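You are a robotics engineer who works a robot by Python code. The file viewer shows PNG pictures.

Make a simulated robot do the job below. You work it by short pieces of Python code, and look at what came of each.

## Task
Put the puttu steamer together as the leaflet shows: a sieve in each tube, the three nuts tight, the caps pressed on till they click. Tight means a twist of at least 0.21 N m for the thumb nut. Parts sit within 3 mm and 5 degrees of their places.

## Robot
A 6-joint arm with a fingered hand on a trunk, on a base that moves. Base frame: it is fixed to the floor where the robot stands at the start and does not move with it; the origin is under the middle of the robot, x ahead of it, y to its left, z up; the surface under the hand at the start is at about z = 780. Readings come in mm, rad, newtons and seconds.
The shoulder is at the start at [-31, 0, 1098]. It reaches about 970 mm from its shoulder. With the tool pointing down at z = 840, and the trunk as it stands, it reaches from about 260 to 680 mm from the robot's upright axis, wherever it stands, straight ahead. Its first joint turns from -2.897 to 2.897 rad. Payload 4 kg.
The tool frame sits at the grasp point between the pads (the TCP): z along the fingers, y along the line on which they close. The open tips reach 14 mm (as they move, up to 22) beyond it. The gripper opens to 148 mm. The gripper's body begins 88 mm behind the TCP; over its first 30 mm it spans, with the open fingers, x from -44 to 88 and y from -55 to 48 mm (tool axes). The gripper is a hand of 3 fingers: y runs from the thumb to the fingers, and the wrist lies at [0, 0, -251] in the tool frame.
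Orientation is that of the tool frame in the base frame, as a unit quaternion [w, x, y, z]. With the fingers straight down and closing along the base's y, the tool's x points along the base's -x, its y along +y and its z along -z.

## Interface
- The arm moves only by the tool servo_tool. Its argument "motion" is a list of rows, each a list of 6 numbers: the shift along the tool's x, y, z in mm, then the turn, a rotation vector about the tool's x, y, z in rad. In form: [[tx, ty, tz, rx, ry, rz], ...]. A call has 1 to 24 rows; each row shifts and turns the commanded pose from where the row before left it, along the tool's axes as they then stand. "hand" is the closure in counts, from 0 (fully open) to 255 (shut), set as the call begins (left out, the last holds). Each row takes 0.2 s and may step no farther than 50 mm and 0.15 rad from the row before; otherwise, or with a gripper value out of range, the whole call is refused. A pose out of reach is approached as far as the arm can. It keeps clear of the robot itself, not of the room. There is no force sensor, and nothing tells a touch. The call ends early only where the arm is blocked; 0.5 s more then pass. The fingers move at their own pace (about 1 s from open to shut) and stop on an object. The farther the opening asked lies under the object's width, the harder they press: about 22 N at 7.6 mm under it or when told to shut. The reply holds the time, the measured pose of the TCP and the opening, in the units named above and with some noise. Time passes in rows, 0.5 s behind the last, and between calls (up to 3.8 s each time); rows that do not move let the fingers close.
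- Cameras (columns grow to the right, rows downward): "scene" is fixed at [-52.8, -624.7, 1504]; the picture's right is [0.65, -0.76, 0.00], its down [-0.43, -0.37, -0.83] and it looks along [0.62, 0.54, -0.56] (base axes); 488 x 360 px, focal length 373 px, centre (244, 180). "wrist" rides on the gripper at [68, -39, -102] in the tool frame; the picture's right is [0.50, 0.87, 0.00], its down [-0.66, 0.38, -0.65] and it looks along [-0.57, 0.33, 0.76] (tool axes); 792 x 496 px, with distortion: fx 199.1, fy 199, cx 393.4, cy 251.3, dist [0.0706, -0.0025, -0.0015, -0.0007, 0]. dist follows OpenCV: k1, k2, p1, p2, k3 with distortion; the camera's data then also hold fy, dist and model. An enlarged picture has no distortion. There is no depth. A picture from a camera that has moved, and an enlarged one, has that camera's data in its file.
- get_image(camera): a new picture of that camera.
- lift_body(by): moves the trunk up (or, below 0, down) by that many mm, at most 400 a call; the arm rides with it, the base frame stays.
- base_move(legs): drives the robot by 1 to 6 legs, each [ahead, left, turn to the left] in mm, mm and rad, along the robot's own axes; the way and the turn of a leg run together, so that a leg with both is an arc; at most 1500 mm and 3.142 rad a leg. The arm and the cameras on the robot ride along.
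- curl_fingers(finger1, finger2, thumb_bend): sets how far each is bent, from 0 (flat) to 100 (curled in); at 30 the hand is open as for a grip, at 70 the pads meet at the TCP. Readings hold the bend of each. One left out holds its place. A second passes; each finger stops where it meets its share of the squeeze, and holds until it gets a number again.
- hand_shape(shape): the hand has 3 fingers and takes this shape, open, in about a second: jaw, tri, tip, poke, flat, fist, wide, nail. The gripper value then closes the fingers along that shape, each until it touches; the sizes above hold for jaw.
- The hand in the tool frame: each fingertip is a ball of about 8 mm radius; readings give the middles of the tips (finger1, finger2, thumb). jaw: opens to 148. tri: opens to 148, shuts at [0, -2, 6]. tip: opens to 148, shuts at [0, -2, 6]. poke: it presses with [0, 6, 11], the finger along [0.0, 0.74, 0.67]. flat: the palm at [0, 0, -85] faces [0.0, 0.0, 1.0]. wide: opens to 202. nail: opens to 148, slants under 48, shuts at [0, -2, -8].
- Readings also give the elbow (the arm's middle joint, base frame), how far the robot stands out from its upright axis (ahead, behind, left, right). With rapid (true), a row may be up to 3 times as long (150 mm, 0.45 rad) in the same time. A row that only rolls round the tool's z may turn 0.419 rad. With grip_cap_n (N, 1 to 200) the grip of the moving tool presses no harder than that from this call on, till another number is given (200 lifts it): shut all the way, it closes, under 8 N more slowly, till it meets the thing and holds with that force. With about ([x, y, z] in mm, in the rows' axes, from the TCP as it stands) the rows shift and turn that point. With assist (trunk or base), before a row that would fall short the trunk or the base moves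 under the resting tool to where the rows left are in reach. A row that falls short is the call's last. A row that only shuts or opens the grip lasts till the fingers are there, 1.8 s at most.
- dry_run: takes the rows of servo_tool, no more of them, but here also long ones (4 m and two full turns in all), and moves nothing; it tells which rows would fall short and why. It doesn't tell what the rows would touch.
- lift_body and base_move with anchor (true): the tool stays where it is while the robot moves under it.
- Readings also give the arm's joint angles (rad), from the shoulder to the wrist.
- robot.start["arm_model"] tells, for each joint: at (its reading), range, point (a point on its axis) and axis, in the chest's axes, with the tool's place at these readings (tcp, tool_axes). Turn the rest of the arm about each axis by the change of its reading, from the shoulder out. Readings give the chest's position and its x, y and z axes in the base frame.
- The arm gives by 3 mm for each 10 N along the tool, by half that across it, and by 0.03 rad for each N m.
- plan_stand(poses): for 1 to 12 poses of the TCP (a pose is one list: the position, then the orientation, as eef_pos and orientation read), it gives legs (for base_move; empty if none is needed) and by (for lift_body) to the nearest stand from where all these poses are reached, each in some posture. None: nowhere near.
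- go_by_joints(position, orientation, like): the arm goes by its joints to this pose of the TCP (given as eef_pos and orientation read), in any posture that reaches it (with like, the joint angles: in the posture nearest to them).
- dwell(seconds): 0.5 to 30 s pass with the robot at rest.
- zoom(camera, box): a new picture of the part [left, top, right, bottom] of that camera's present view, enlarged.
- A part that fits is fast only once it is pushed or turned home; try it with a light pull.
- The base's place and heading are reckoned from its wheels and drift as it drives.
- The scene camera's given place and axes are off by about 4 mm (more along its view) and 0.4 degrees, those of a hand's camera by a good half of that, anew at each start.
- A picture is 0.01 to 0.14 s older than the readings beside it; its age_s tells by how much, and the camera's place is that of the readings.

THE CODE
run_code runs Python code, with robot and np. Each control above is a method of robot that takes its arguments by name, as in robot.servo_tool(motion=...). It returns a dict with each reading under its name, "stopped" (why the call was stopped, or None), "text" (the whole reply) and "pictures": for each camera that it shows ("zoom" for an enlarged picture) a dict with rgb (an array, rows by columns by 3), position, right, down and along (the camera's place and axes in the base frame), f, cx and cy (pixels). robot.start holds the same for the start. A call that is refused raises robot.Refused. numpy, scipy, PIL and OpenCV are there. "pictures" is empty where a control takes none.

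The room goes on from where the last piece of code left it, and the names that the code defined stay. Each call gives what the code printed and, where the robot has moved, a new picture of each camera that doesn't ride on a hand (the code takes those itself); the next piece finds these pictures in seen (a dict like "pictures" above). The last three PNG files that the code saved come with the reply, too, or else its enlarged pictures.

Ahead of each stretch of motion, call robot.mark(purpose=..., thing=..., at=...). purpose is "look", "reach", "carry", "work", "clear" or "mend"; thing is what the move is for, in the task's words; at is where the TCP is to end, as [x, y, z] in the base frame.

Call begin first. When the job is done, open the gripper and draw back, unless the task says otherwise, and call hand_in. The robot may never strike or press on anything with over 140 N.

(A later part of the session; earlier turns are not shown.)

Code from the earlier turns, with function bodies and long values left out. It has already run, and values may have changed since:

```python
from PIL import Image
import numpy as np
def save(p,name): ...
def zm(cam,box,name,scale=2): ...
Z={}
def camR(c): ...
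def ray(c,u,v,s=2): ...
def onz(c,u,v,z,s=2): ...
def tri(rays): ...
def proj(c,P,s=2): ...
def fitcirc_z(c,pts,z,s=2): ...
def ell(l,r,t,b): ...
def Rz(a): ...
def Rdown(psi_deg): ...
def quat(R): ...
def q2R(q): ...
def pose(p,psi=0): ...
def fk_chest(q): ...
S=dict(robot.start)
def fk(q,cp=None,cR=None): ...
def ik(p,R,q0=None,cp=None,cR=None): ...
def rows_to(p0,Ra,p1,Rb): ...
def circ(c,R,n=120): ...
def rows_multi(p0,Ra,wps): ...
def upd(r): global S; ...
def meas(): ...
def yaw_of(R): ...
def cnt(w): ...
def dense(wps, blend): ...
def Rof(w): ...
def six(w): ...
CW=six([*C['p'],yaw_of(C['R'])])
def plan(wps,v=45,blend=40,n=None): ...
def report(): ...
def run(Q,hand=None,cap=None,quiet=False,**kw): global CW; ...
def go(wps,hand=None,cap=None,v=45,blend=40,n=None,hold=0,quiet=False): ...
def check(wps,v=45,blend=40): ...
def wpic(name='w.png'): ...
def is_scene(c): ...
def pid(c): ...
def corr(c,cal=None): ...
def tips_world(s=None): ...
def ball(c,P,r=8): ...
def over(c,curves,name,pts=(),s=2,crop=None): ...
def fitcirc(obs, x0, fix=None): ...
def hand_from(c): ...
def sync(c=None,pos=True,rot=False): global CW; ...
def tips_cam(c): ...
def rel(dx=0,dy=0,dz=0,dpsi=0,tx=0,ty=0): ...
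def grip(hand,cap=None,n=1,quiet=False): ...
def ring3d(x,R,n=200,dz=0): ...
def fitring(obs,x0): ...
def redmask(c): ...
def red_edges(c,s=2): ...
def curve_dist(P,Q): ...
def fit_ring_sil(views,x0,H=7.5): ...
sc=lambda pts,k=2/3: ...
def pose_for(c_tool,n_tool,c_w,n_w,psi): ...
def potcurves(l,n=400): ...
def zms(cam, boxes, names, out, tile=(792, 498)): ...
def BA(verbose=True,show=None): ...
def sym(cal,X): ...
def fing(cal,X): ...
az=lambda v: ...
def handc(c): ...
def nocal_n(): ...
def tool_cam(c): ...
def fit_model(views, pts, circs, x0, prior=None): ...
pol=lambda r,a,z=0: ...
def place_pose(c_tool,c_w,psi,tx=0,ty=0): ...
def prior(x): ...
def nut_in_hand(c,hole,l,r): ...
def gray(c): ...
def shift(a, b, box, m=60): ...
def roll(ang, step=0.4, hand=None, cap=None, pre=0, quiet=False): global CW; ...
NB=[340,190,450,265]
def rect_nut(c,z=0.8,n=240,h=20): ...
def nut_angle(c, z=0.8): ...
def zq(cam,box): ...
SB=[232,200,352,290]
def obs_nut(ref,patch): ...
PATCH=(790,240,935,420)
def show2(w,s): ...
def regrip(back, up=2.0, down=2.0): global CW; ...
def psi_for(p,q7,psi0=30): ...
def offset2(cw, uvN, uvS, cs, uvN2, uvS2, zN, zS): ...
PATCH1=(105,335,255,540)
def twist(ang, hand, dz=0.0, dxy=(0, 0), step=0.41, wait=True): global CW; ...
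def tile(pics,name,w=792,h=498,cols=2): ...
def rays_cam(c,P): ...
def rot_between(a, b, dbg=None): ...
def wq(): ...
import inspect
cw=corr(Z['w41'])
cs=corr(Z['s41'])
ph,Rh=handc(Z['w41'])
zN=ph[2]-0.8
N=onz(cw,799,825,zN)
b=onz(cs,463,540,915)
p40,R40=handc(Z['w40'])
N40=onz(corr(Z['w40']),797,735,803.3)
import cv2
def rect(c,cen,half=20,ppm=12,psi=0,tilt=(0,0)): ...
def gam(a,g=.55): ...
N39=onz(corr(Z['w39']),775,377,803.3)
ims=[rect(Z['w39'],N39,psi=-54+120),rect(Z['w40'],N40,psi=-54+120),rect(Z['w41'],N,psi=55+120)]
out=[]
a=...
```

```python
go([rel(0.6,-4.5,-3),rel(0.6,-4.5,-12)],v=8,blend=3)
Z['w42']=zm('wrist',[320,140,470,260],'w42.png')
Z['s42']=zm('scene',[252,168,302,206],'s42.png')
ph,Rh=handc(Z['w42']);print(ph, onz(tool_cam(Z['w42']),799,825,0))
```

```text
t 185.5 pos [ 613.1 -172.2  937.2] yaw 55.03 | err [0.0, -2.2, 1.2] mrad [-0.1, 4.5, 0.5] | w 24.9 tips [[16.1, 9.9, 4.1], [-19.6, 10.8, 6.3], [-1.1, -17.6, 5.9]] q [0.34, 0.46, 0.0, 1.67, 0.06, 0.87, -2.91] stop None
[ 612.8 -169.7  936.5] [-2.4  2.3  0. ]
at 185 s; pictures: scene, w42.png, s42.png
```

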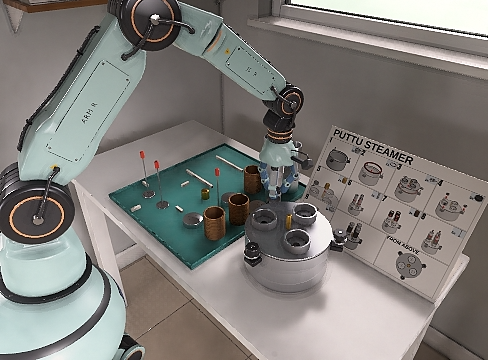

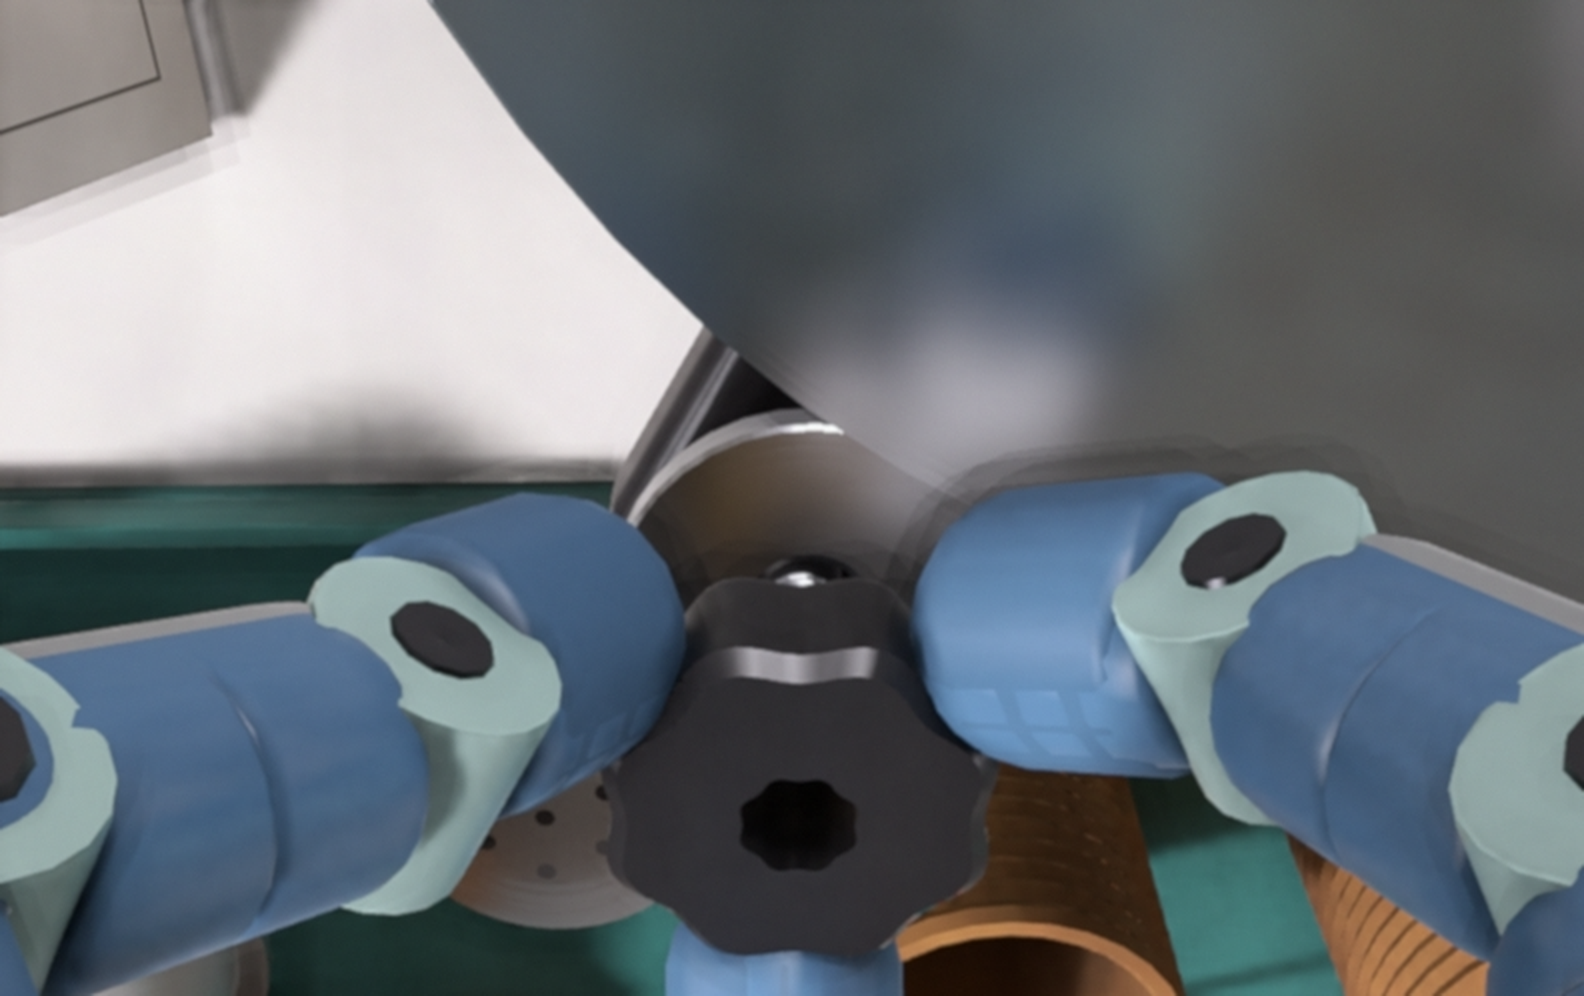

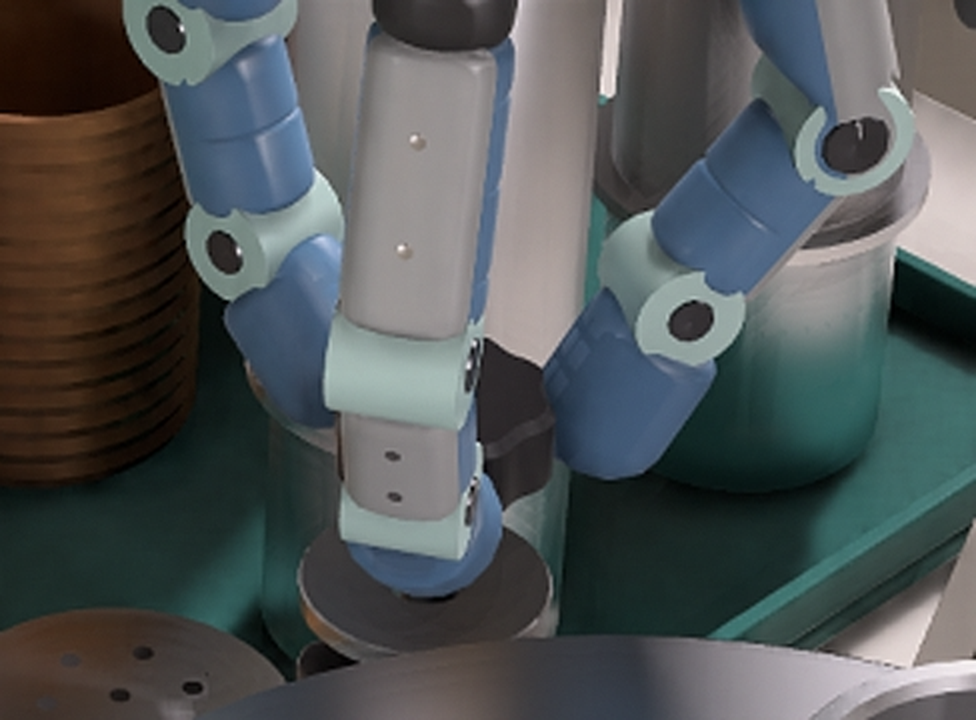

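```python
go([rel(0,0.5,925.6-CW[2])],v=8)
Z['w43']=zm('wrist',[320,140,470,260],'w43.png')
ph,Rh=handc(Z['w43']);print(ph, CW)
```

```text
t 186.3 pos [ 613.1 -170.9  928.1] yaw 55.03 | err [0.0, -1.4, 2.5] mrad [-0.1, 4.5, 0.5] | w 24.8 tips [[16.5, 9.8, 6.7], [-18.5, 11.1, 6.3], [-1.1, -17.6, 5.9]] q [0.34, 0.48, 0.0, 1.68, 0.07, 0.85, -2.91] stop None
[ 613.8 -170.7  927.5] [ 613.1 -169.5  925.6   55.     0.     0. ]
at 186 s; pictures: scene, w43.png
```

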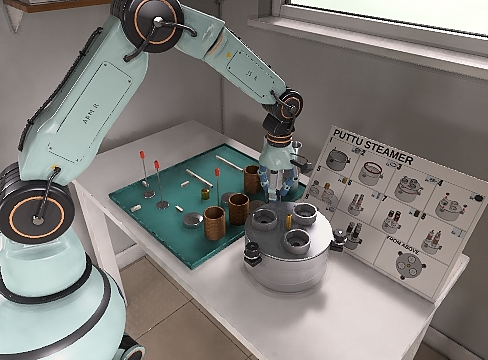

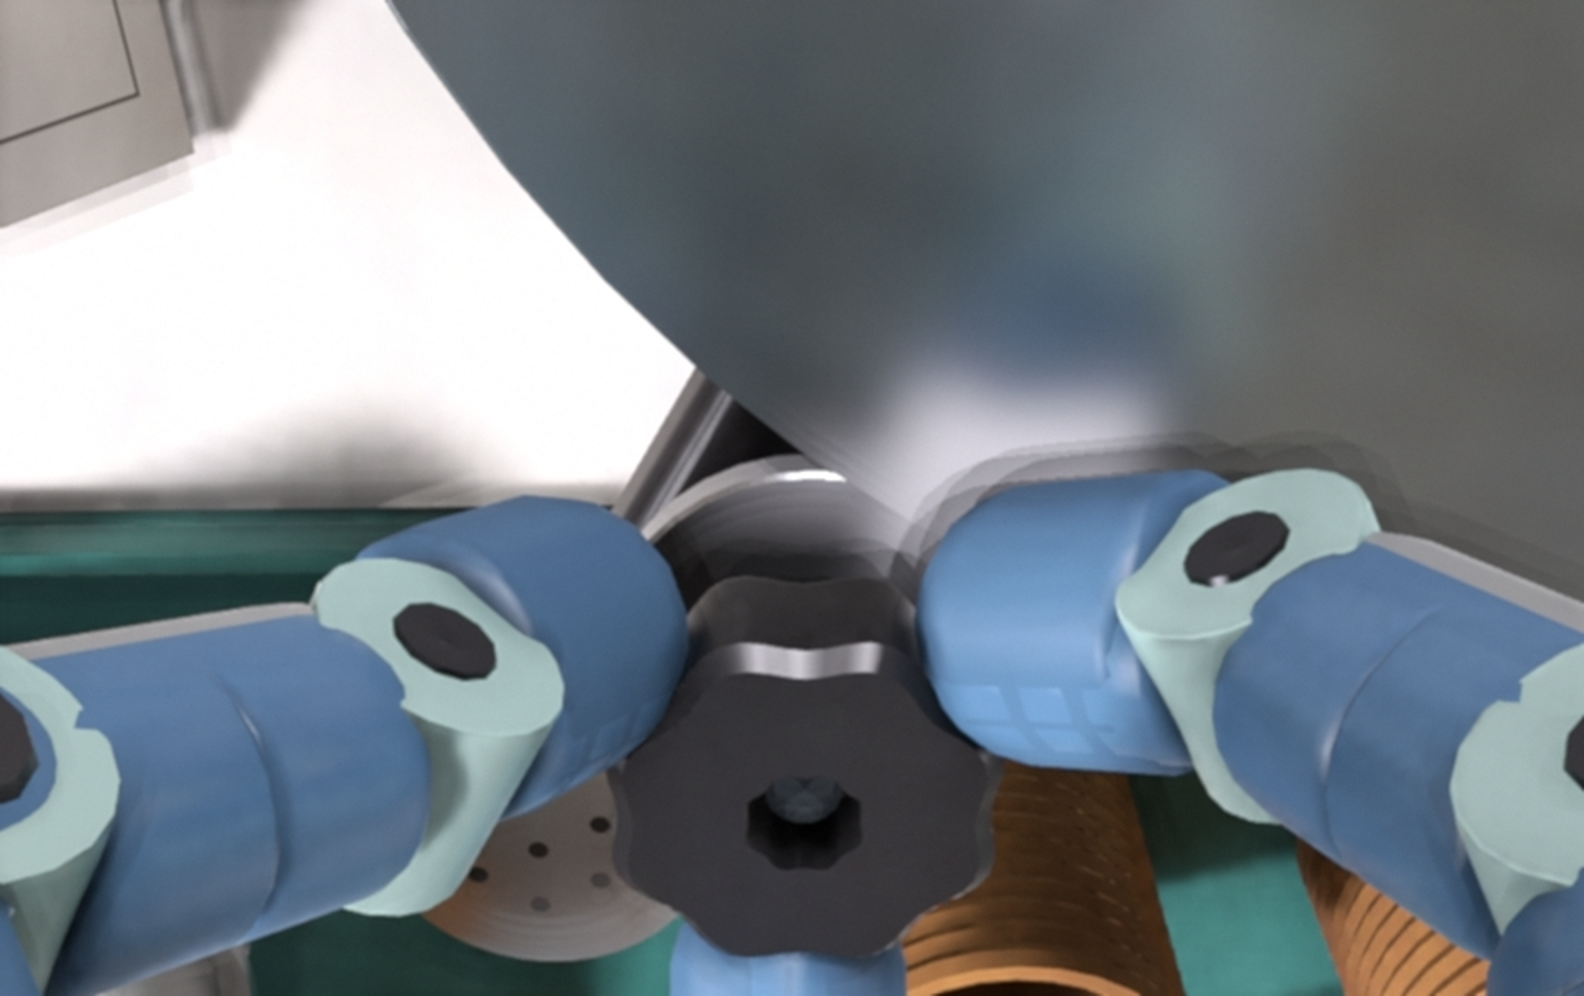

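```python
ct=tool_cam(Z['w43'])
st=onz(ct,803,790,4.6);nt=onz(ct,804,823,0.5);print(st,nt,Rh@st,Rh@nt)
print(onz(corr(Z['w43']),803,790,923.1),onz(corr(Z['w43']),804,823,927.0))
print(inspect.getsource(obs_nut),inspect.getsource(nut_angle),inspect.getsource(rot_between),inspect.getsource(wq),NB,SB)
```

```text
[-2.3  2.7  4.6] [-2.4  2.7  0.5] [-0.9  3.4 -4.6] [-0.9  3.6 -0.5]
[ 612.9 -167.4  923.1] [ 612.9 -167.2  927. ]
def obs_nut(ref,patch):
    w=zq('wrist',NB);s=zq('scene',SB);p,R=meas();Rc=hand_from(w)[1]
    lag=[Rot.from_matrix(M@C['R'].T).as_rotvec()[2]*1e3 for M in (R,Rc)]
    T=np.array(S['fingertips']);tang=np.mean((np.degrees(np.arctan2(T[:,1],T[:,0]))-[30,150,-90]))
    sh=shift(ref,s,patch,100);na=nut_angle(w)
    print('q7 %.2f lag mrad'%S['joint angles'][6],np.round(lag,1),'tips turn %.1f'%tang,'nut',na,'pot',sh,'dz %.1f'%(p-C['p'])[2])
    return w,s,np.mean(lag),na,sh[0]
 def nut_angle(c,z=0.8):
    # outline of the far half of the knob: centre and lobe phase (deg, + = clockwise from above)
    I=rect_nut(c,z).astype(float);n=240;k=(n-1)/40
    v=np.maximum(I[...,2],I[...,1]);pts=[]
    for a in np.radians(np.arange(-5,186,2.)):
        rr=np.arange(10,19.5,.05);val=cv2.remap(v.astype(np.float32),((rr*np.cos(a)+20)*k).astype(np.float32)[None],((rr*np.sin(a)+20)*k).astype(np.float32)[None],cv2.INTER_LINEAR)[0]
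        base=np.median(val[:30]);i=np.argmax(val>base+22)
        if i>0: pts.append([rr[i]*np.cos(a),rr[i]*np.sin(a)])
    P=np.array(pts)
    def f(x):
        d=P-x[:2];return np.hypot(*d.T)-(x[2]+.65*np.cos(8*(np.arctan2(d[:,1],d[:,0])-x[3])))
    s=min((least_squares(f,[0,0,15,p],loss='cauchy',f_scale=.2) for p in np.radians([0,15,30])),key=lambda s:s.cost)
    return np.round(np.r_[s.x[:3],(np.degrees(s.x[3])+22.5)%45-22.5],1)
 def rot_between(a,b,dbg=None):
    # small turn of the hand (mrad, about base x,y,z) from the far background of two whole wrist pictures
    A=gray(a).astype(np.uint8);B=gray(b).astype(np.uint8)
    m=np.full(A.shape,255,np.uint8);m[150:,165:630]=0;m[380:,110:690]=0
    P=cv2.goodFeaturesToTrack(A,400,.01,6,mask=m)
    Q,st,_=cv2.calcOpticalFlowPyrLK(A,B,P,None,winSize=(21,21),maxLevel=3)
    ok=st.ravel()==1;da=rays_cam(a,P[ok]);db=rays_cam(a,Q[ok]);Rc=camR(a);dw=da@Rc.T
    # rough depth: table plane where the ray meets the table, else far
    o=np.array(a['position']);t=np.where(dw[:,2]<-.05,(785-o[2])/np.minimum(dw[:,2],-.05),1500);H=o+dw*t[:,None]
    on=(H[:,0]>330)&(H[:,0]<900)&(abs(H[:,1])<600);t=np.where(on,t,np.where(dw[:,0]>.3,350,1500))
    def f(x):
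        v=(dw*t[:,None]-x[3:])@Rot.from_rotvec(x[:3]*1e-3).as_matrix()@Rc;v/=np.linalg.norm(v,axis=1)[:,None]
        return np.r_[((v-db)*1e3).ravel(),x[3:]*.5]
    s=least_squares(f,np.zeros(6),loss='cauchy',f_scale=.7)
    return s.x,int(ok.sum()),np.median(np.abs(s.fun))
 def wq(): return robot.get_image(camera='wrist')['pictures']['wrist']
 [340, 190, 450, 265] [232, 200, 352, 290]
at 186 s; pictures: none, as the robot has not moved
```

```python
robot.mark(purpose='work',thing='thumb nut',at=[612.2,-166.2,923])
ref3=zq('scene',SB)
run(np.array([CW,rel(-0.9,3.4,0)]),hand=cnt(40))
w=zq('wrist',[320,140,470,260]);Z['w44']=w
Image.fromarray(np.asarray(w['rgb']).astype(np.uint8)).resize((1584,992),Image.LANCZOS).save('w44.png')
print(PATCH,PATCH1,handc(w)[0])
```

```text
t 187.7 pos [ 611.9 -167.3  925.4] yaw 55.03 | err [-0.3, -1.2, -0.2] mrad [-0.1, 4.5, 0.5] | w 41.3 tips [[24.0, 13.7, 6.0], [-23.5, 13.6, 6.3], [0.1, -28.0, 5.3]] q [0.33, 0.48, 0.0, 1.69, 0.06, 0.84, -2.9] stop None
(790, 240, 935, 420) (105, 335, 255, 540) [ 612.6 -166.5  926. ]
at 188 s; pictures: scene, w44.png
```

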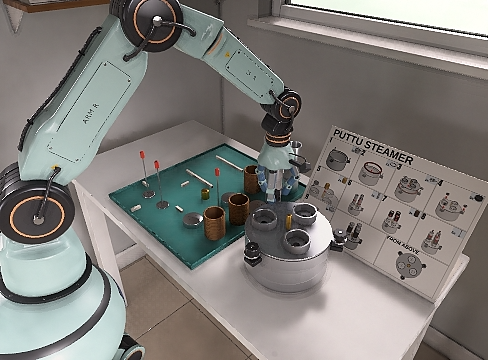

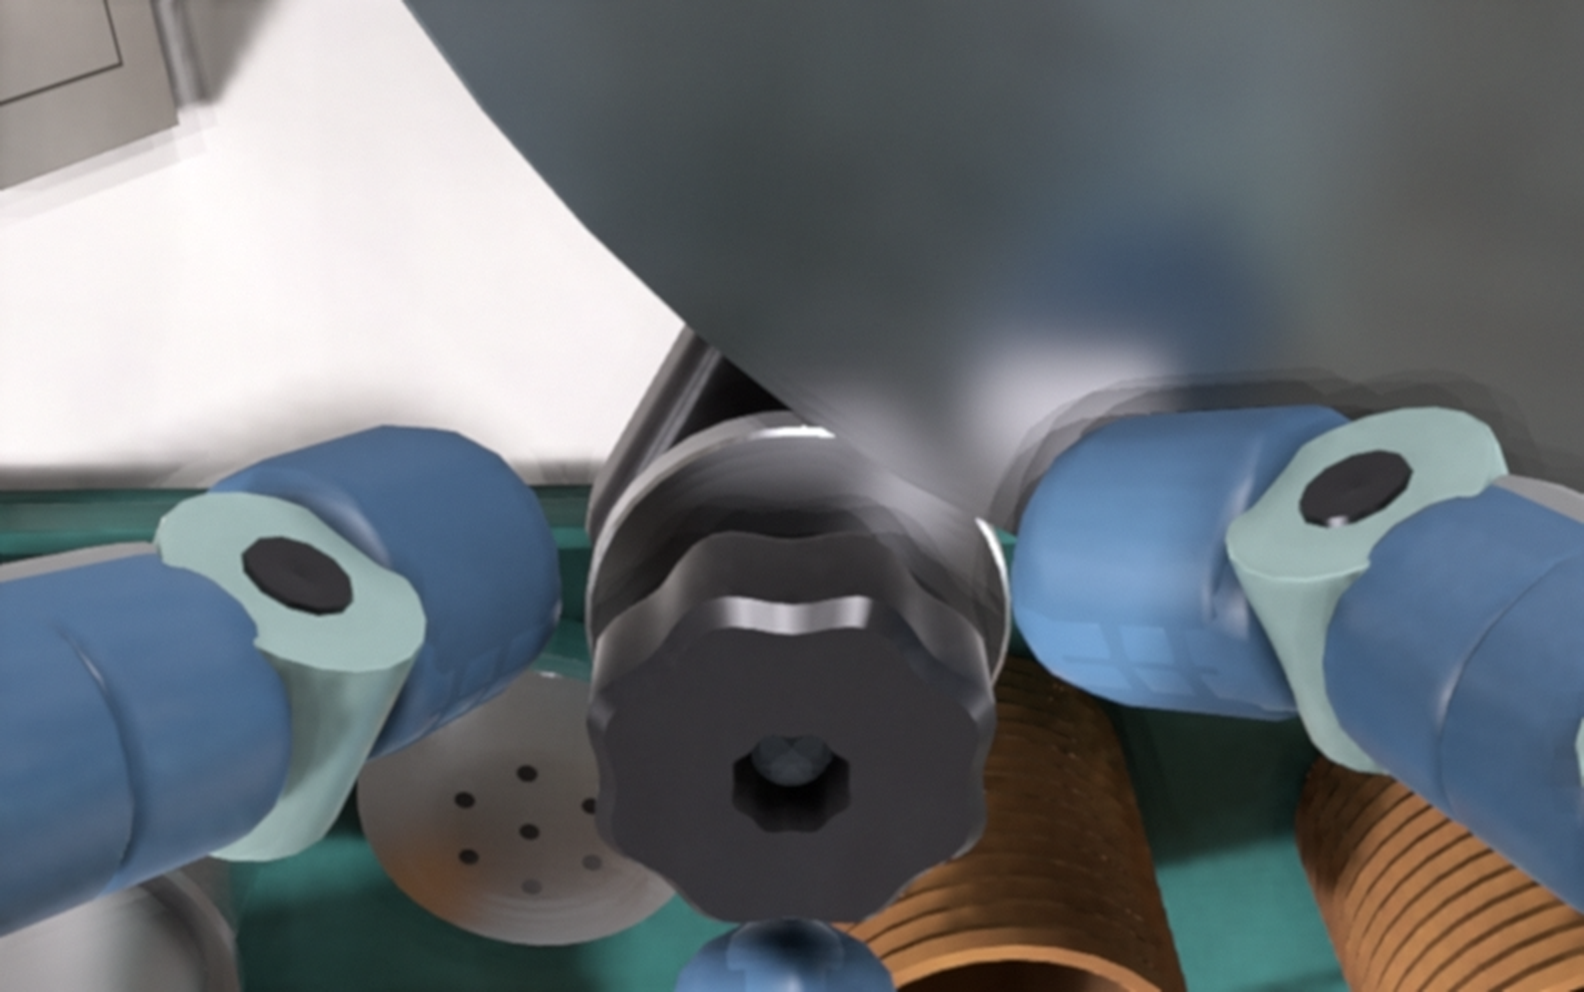

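```python
ct=tool_cam(Z['w44']);print(np.asarray(Z['w44']['rgb']).shape,onz(ct,791,783,-1.2))
twist(5.8,255,dz=-1.4,step=.36)
o1=obs_nut(ref3,PATCH1)
twist(-5.8,cnt(44),dz=1.0)
twist(5.8,255,dz=-1.2,step=.36)
o2=obs_nut(ref3,PATCH1)
tile([o1[0],o2[0]],'o1.png')
```

```text
(498, 792, 3) [ 1.4 -0.7 -1.2]
q7 2.89 lag mrad [-11.1  -9.2] tips turn 0.0 nut [ 0.   1.5 15.1 22.3] pot (array([-0., -0.], dtype=float32), 1.0) dz 0.6
q7 2.89 lag mrad [-6.8 -6.2] tips turn 0.6 nut [ 1.2  0.3 14.4 -6.4] pot (array([-1.6, -2.9], dtype=float32), 0.89) dz -0.2
at 201 s; pictures: scene, o1.png
```

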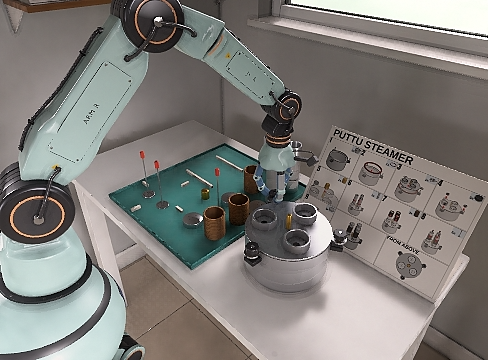

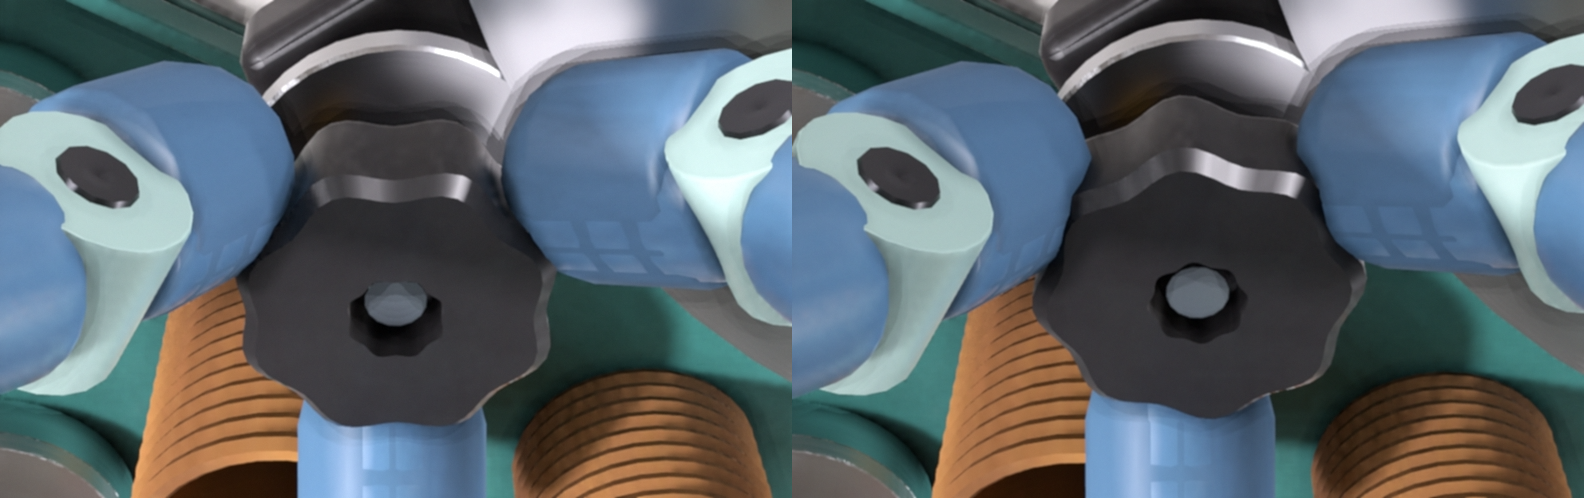

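```python
twist(-5.8,cnt(44),dz=0.0)
twist(5.8,255,dz=-1.3,step=.36)
o3=obs_nut(ref3,PATCH1)
twist(-5.8,cnt(44),dz=0.7)
twist(5.8,255,dz=-1.3,step=.36)
o4=obs_nut(ref3,PATCH1)
tile([o3[0],o4[0]],'o1.png');print(CW)
```

```text
q7 2.90 lag mrad [-6.8 -8.7] tips turn 0.2 nut [-1.  -0.6 15.1  8.4] pot (array([-1.7, -2.7], dtype=float32), 0.91) dz 0.0
q7 2.90 lag mrad [-9.6 -8.4] tips turn 0.2 nut [ -0.5   1.1  14.3 -20.5] pot (array([-1.6, -2.2], dtype=float32), 0.95) dz 0.1
[ 612.2 -166.1  922.1 -277.3    0.     0. ]
at 220 s; pictures: scene, o1.png
```

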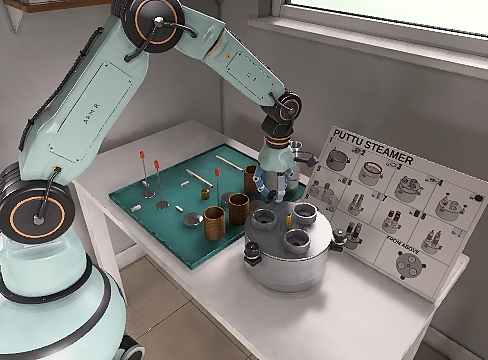

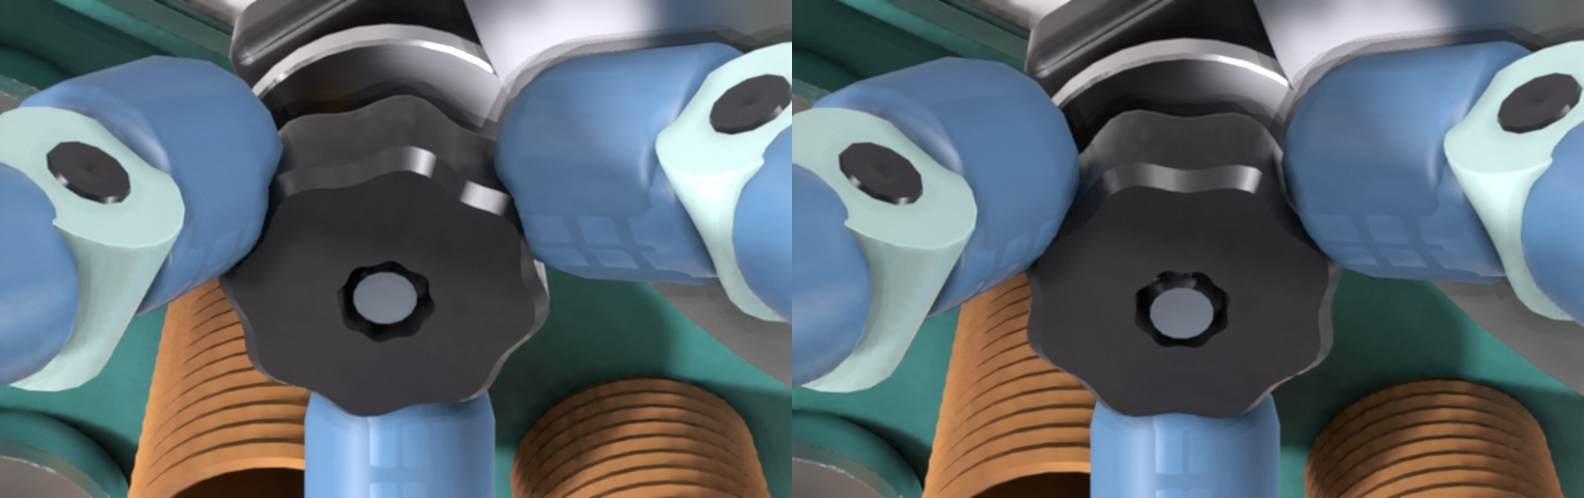

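```python
twist(-5.0,cnt(44),dz=1.2)
twist(3.2,255,dz=-1.4,step=.36)
o5=obs_nut(ref3,PATCH1)
tile([o4[0],o5[0]],'o1.png');print(CW,S['fingertips'])
```

```text
q7 1.10 lag mrad [ -9.5 -10.4] tips turn -3.1 nut [ 0.4 -0.4 14.  -9.3] pot (array([-1.5, -2. ], dtype=float32), 0.95) dz -0.4
[ 612.2 -166.1  921.9 -174.2    0.     0. ] [[18.4, 9.2, 4.9], [-16.2, 11.2, 4.9], [-0.4, -20.0, 5.6]]
at 228 s; pictures: scene, o1.png
```

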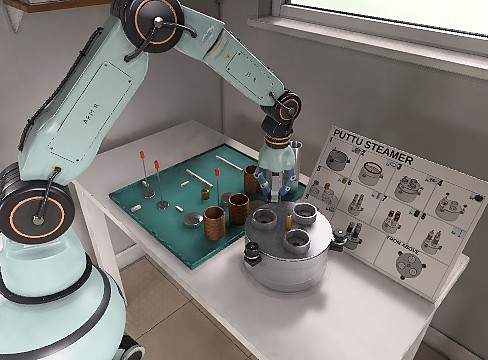

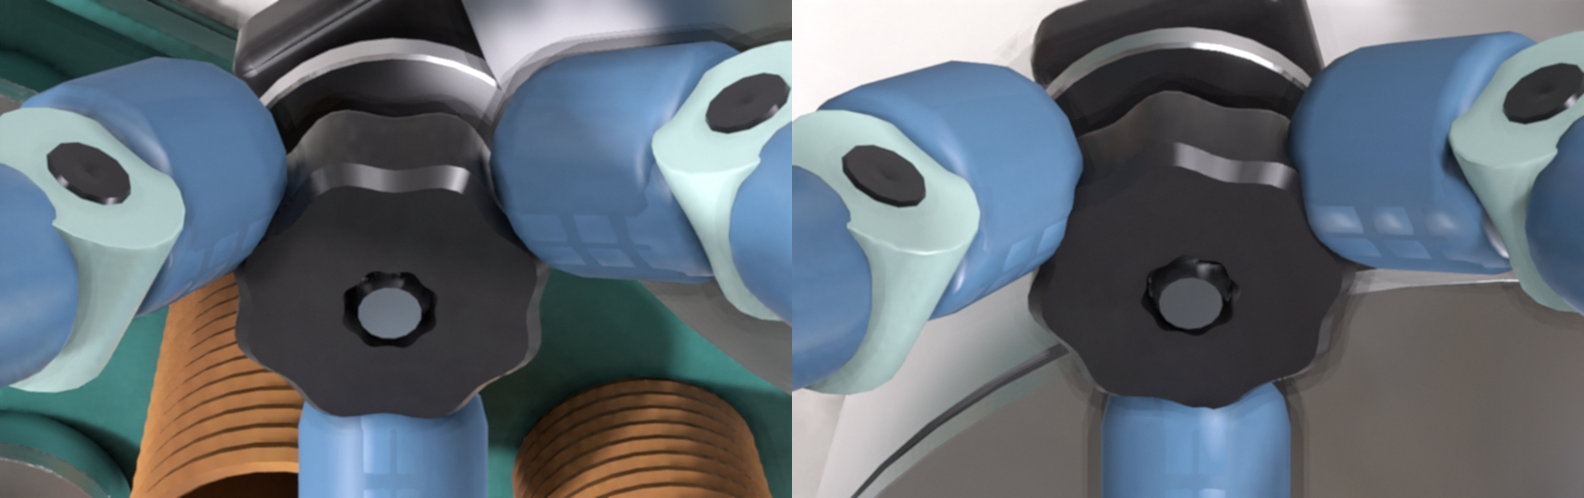

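```python
roll(0.45,step=.15,quiet=True)
o6=obs_nut(ref3,PATCH1);print(S['fingertips'])
tile([o5[0],o6[0]],'o1.png')
```

```text
q7 1.54 lag mrad [0.8 0.2] tips turn -4.4 nut [  1.   -1.7  14.2 -14.7] pot (array([-4. , -6.4], dtype=float32), 0.94) dz 1.1
[[18.3, 8.5, 4.7], [-15.9, 12.0, 4.3], [-0.4, -20.0, 5.6]]
at 229 s; pictures: scene, o1.png
```

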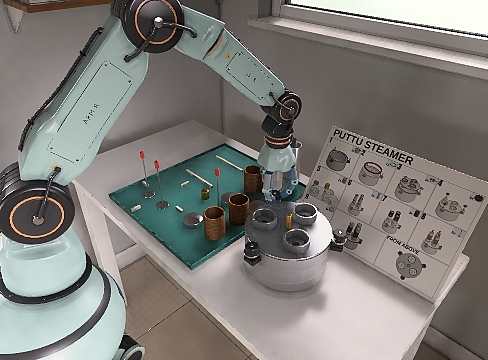

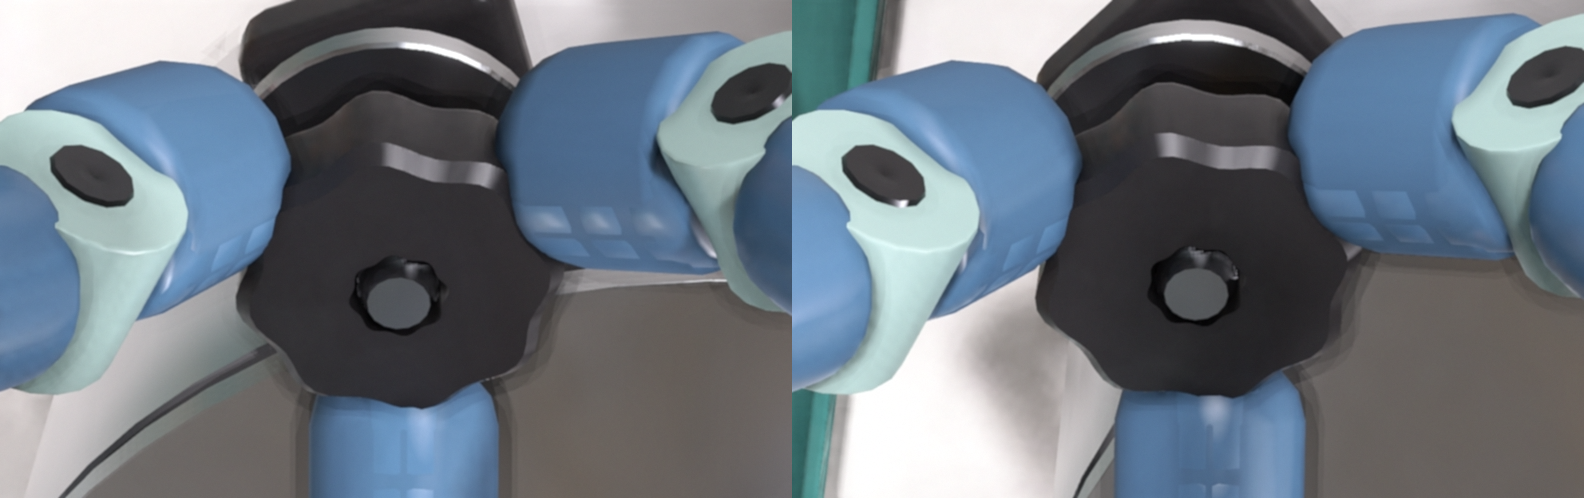

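```python
twist(0.28,None,dz=-1.0,step=.14,wait=False)
o7=obs_nut(ref3,PATCH1);print(S['fingertips'])
tile([o6[0],o7[0]],'o1.png')
```

```text
q7 1.82 lag mrad [2.1 2. ] tips turn -5.5 nut [  1.1  -2.4  15.1 -15.7] pot (array([-4.1, -6.4], dtype=float32), 0.93) dz 1.7
[[20.1, 8.0, 4.9], [-15.9, 12.0, 4.3], [-0.4, -20.0, 5.6]]
at 230 s; pictures: scene, o1.png
```

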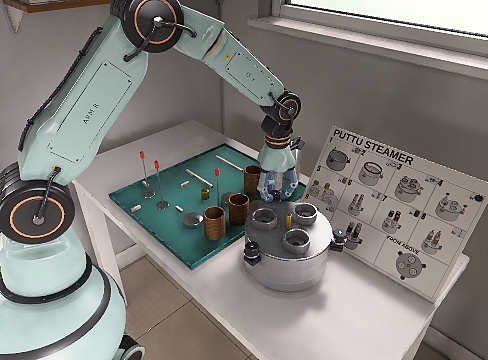

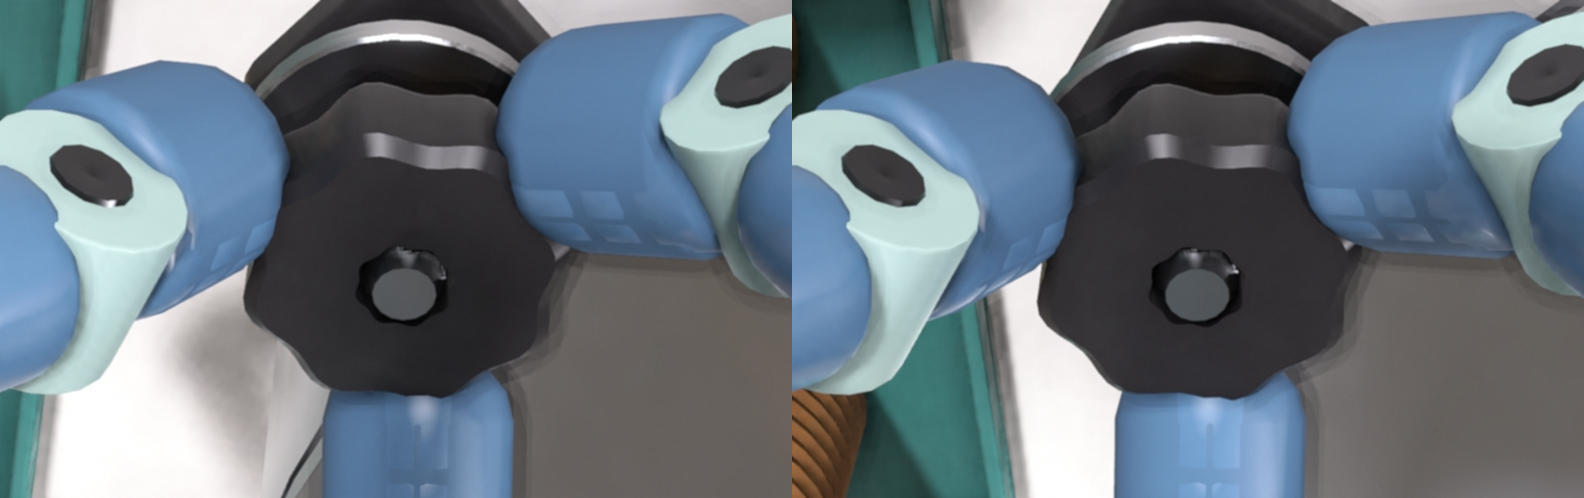

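```python
roll(0.42,step=.14,quiet=True)
o8=obs_nut(ref3,PATCH1);print(S['fingertips'])
tile([o7[0],o8[0]],'o1.png')
```

```text
q7 2.23 lag mrad [-0.5  1.3] tips turn -9.3 nut [-0.1 -0.8 14.8 17.7] pot (array([-5.6, -6.6], dtype=float32), 0.9) dz -0.1
[[18.9, 5.6, 5.3], [-14.4, 13.6, 5.4], [-0.4, -20.0, 5.6]]
at 231 s; pictures: scene, o1.png
```

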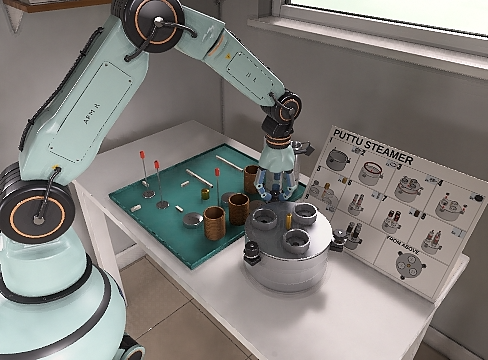

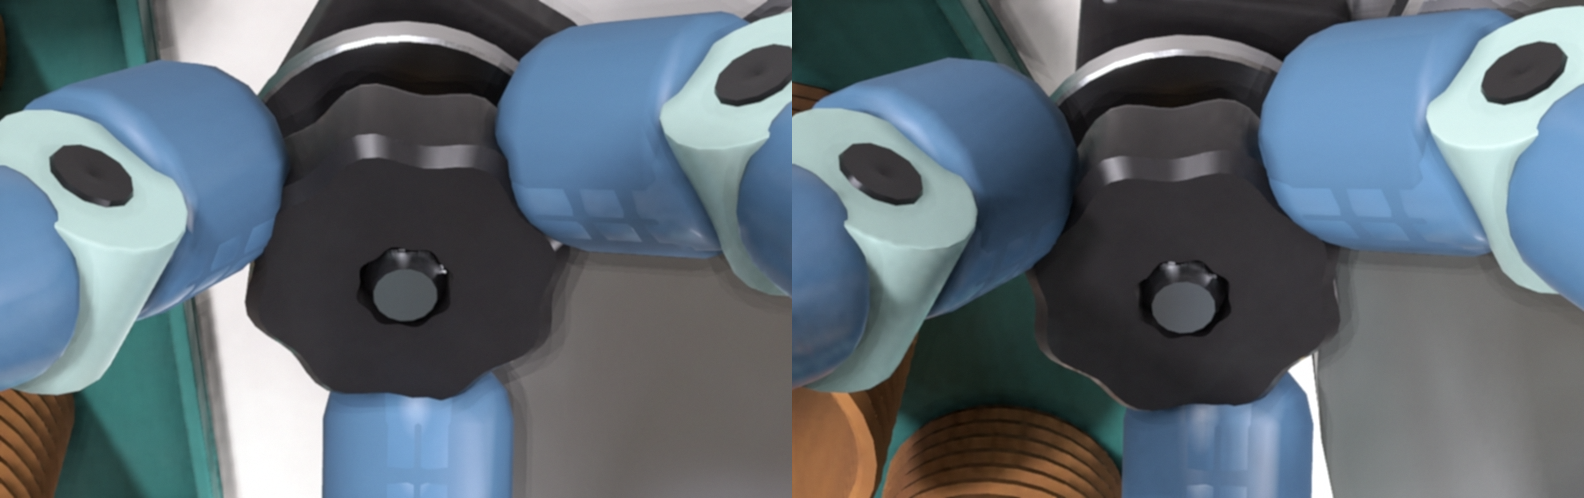

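```python
roll(0.30,step=.15,quiet=True)
o9=obs_nut(ref3,PATCH1);print(S['fingertips'])
tile([o8[0],o9[0]],'o1.png')
```

```text
q7 2.53 lag mrad [8.7 9.8] tips turn -9.2 nut [-0.7  0.9 14.2 10.1] pot (array([-9.1, -6.5], dtype=float32), 0.89) dz -0.4
[[18.2, 4.7, 3.9], [-14.4, 13.6, 5.4], [0.5, -20.3, 3.6]]
at 232 s; pictures: scene, o1.png
```

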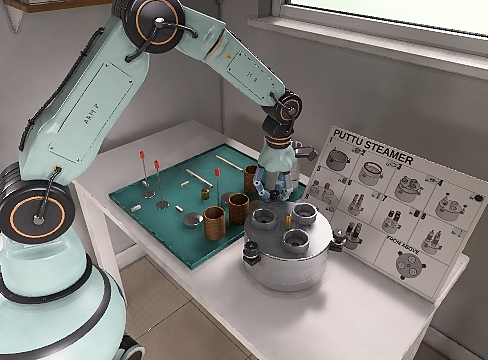

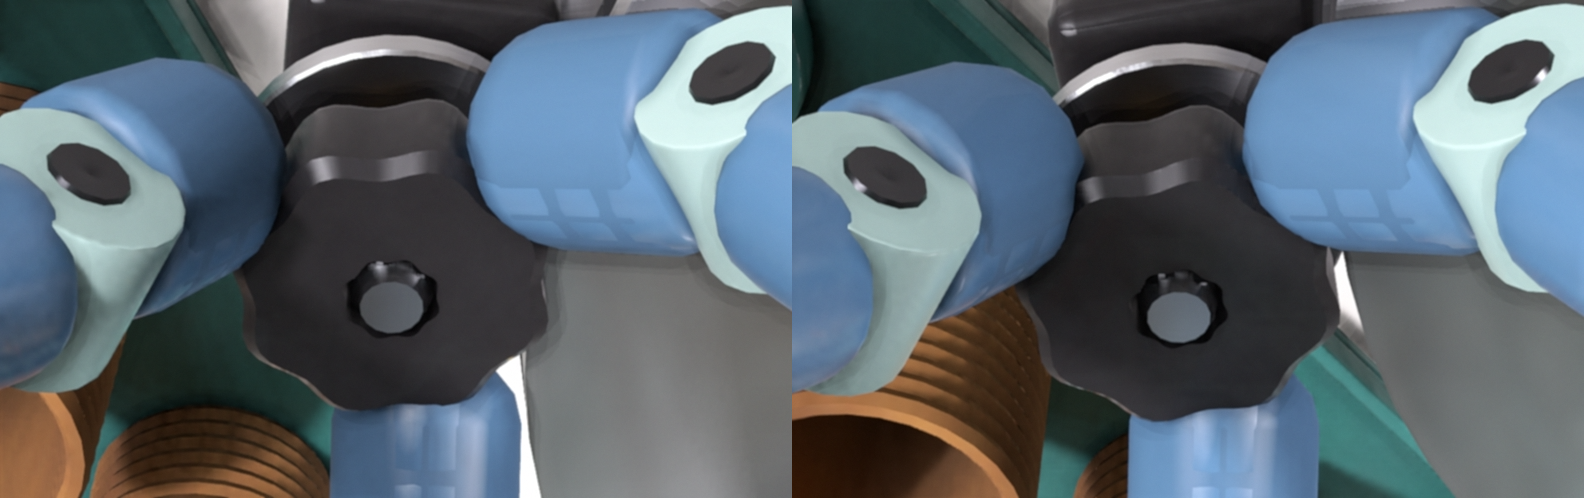

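```python
A=wq(); grip(cnt(44)); B=wq(); print(rot_between(A,B))
o10=obs_nut(ref3,PATCH1)
Z['s45']=zm('scene',[238,190,356,280],'s45.png')
```

```text
t 232.7 pos [ 612.2 -167.1  921. ] yaw 102.50 | err [0.0, -1.0, 0.1] mrad [0.0, 0.0, -4.1] | w 44.1 tips [[26.7, 14.1, 6.0], [-24.8, 16.2, 5.6], [-0.2, -30.2, 6.0]] q [0.33, 0.48, 0.0, 1.69, 0.07, 0.83, 2.54] stop None
(array([  0.1,  -0.7, -15. ,  -3.1,   0.2,   0.7]), 226, np.float64(1.1491686309732518))
q7 2.54 lag mrad [-4.1 -5.1] tips turn -1.9 nut [-0.6 -0.1 14.2  8.3] pot (array([-12.1,  -7.5], dtype=float32), 0.91) dz 0.1
at 233 s; pictures: scene, s45.png
```

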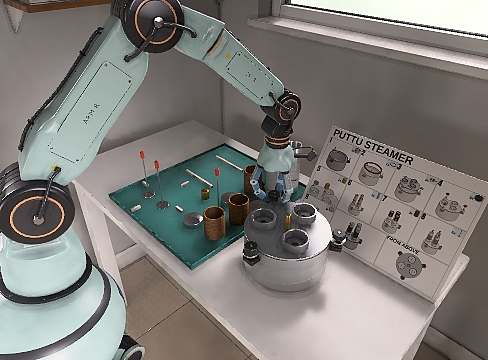

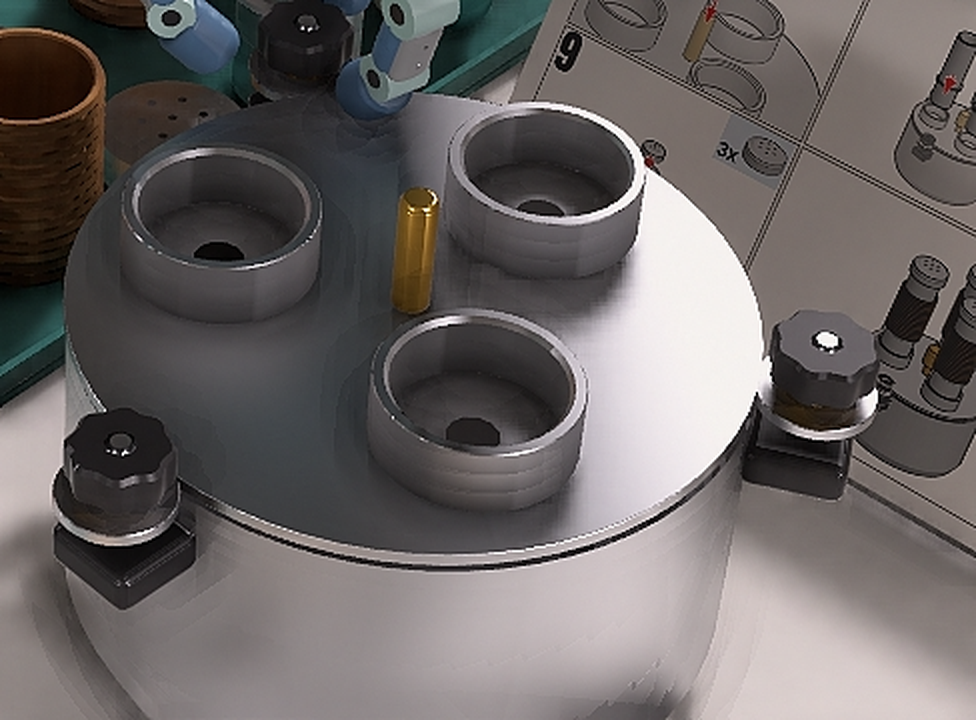

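```python
cs=corr(Z['s45'])
for n,uv in (('S1',(121,441)),('S2',(827,341)),('S3',(309,23))): print(n,onz(cs,*uv,923.1))
print('pipe',onz(cs,421,197,945))
a=zm('scene',[236,232,268,256],'a.png');b=zm('scene',[322,218,354,242],'b.png');c=zm('scene',[260,182,292,206],'c.png')
Z['s45a'],Z['s45b'],Z['s45c']=a,b,c
print(CW,S['joint angles'])
```

```text
S1 [ 420.1 -247.3  923.1]
S2 [ 586.4 -374.1  923.1]
S3 [ 612.7 -167.6  923.1]
pipe [ 539.4 -262.4  945. ]
[ 612.2 -166.1  920.9 -257.3    0.     0. ] [0.333, 0.48, 0.0, 1.691, 0.072, 0.827, 2.545]
at 233 s; pictures: a.png, b.png, c.png
```

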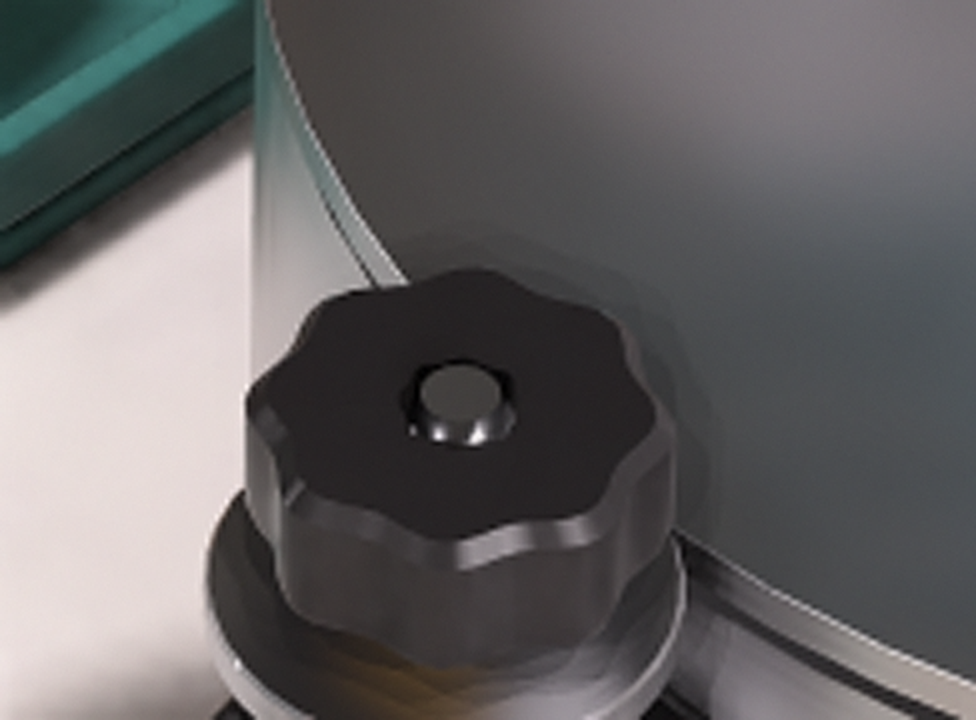

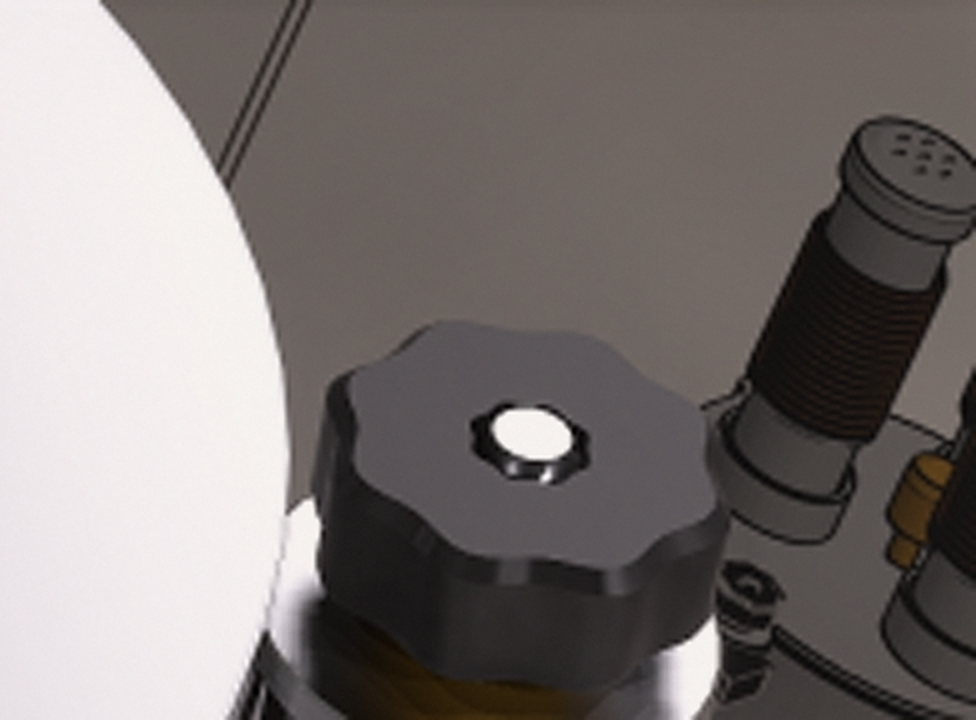

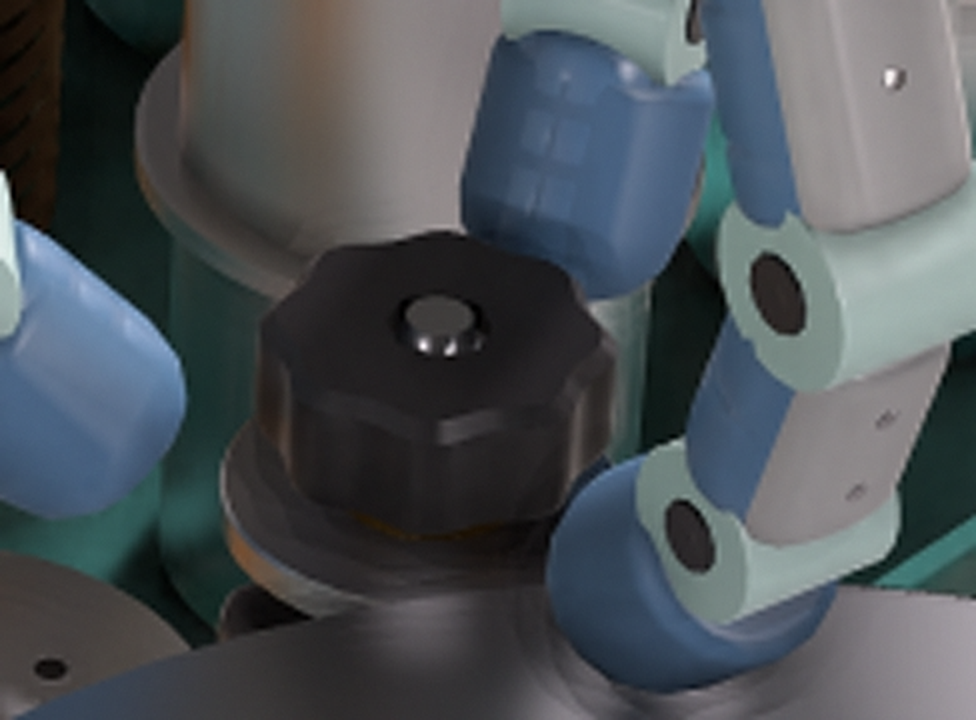

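```python
robot.mark(purpose='reach',thing='thumb nut',at=[586,-372.8,921.5])
wps=[rel(0,0,38),[586,-372.8,959,-185],[586,-372.8,941,-185]]
check(wps,blend=20);go(wps,blend=20)
Z['w46']=zm('wrist',[320,140,470,260],'w46.png')
```

```text
12 rows
every row is in reach
t 235.6 pos [ 586.  -374.7  940.1] yaw 174.50 | err [0.0, -1.9, -0.9] mrad [0.1, 2.0, -8.8] | w 44.0 tips [[25.5, 15.2, 5.9], [-24.8, 16.2, 5.6], [-0.2, -30.2, 6.0]] q [0.69, 0.66, 0.0, 1.33, 0.11, 1.03, 0.92] stop None
at 236 s; pictures: scene, w46.png
```

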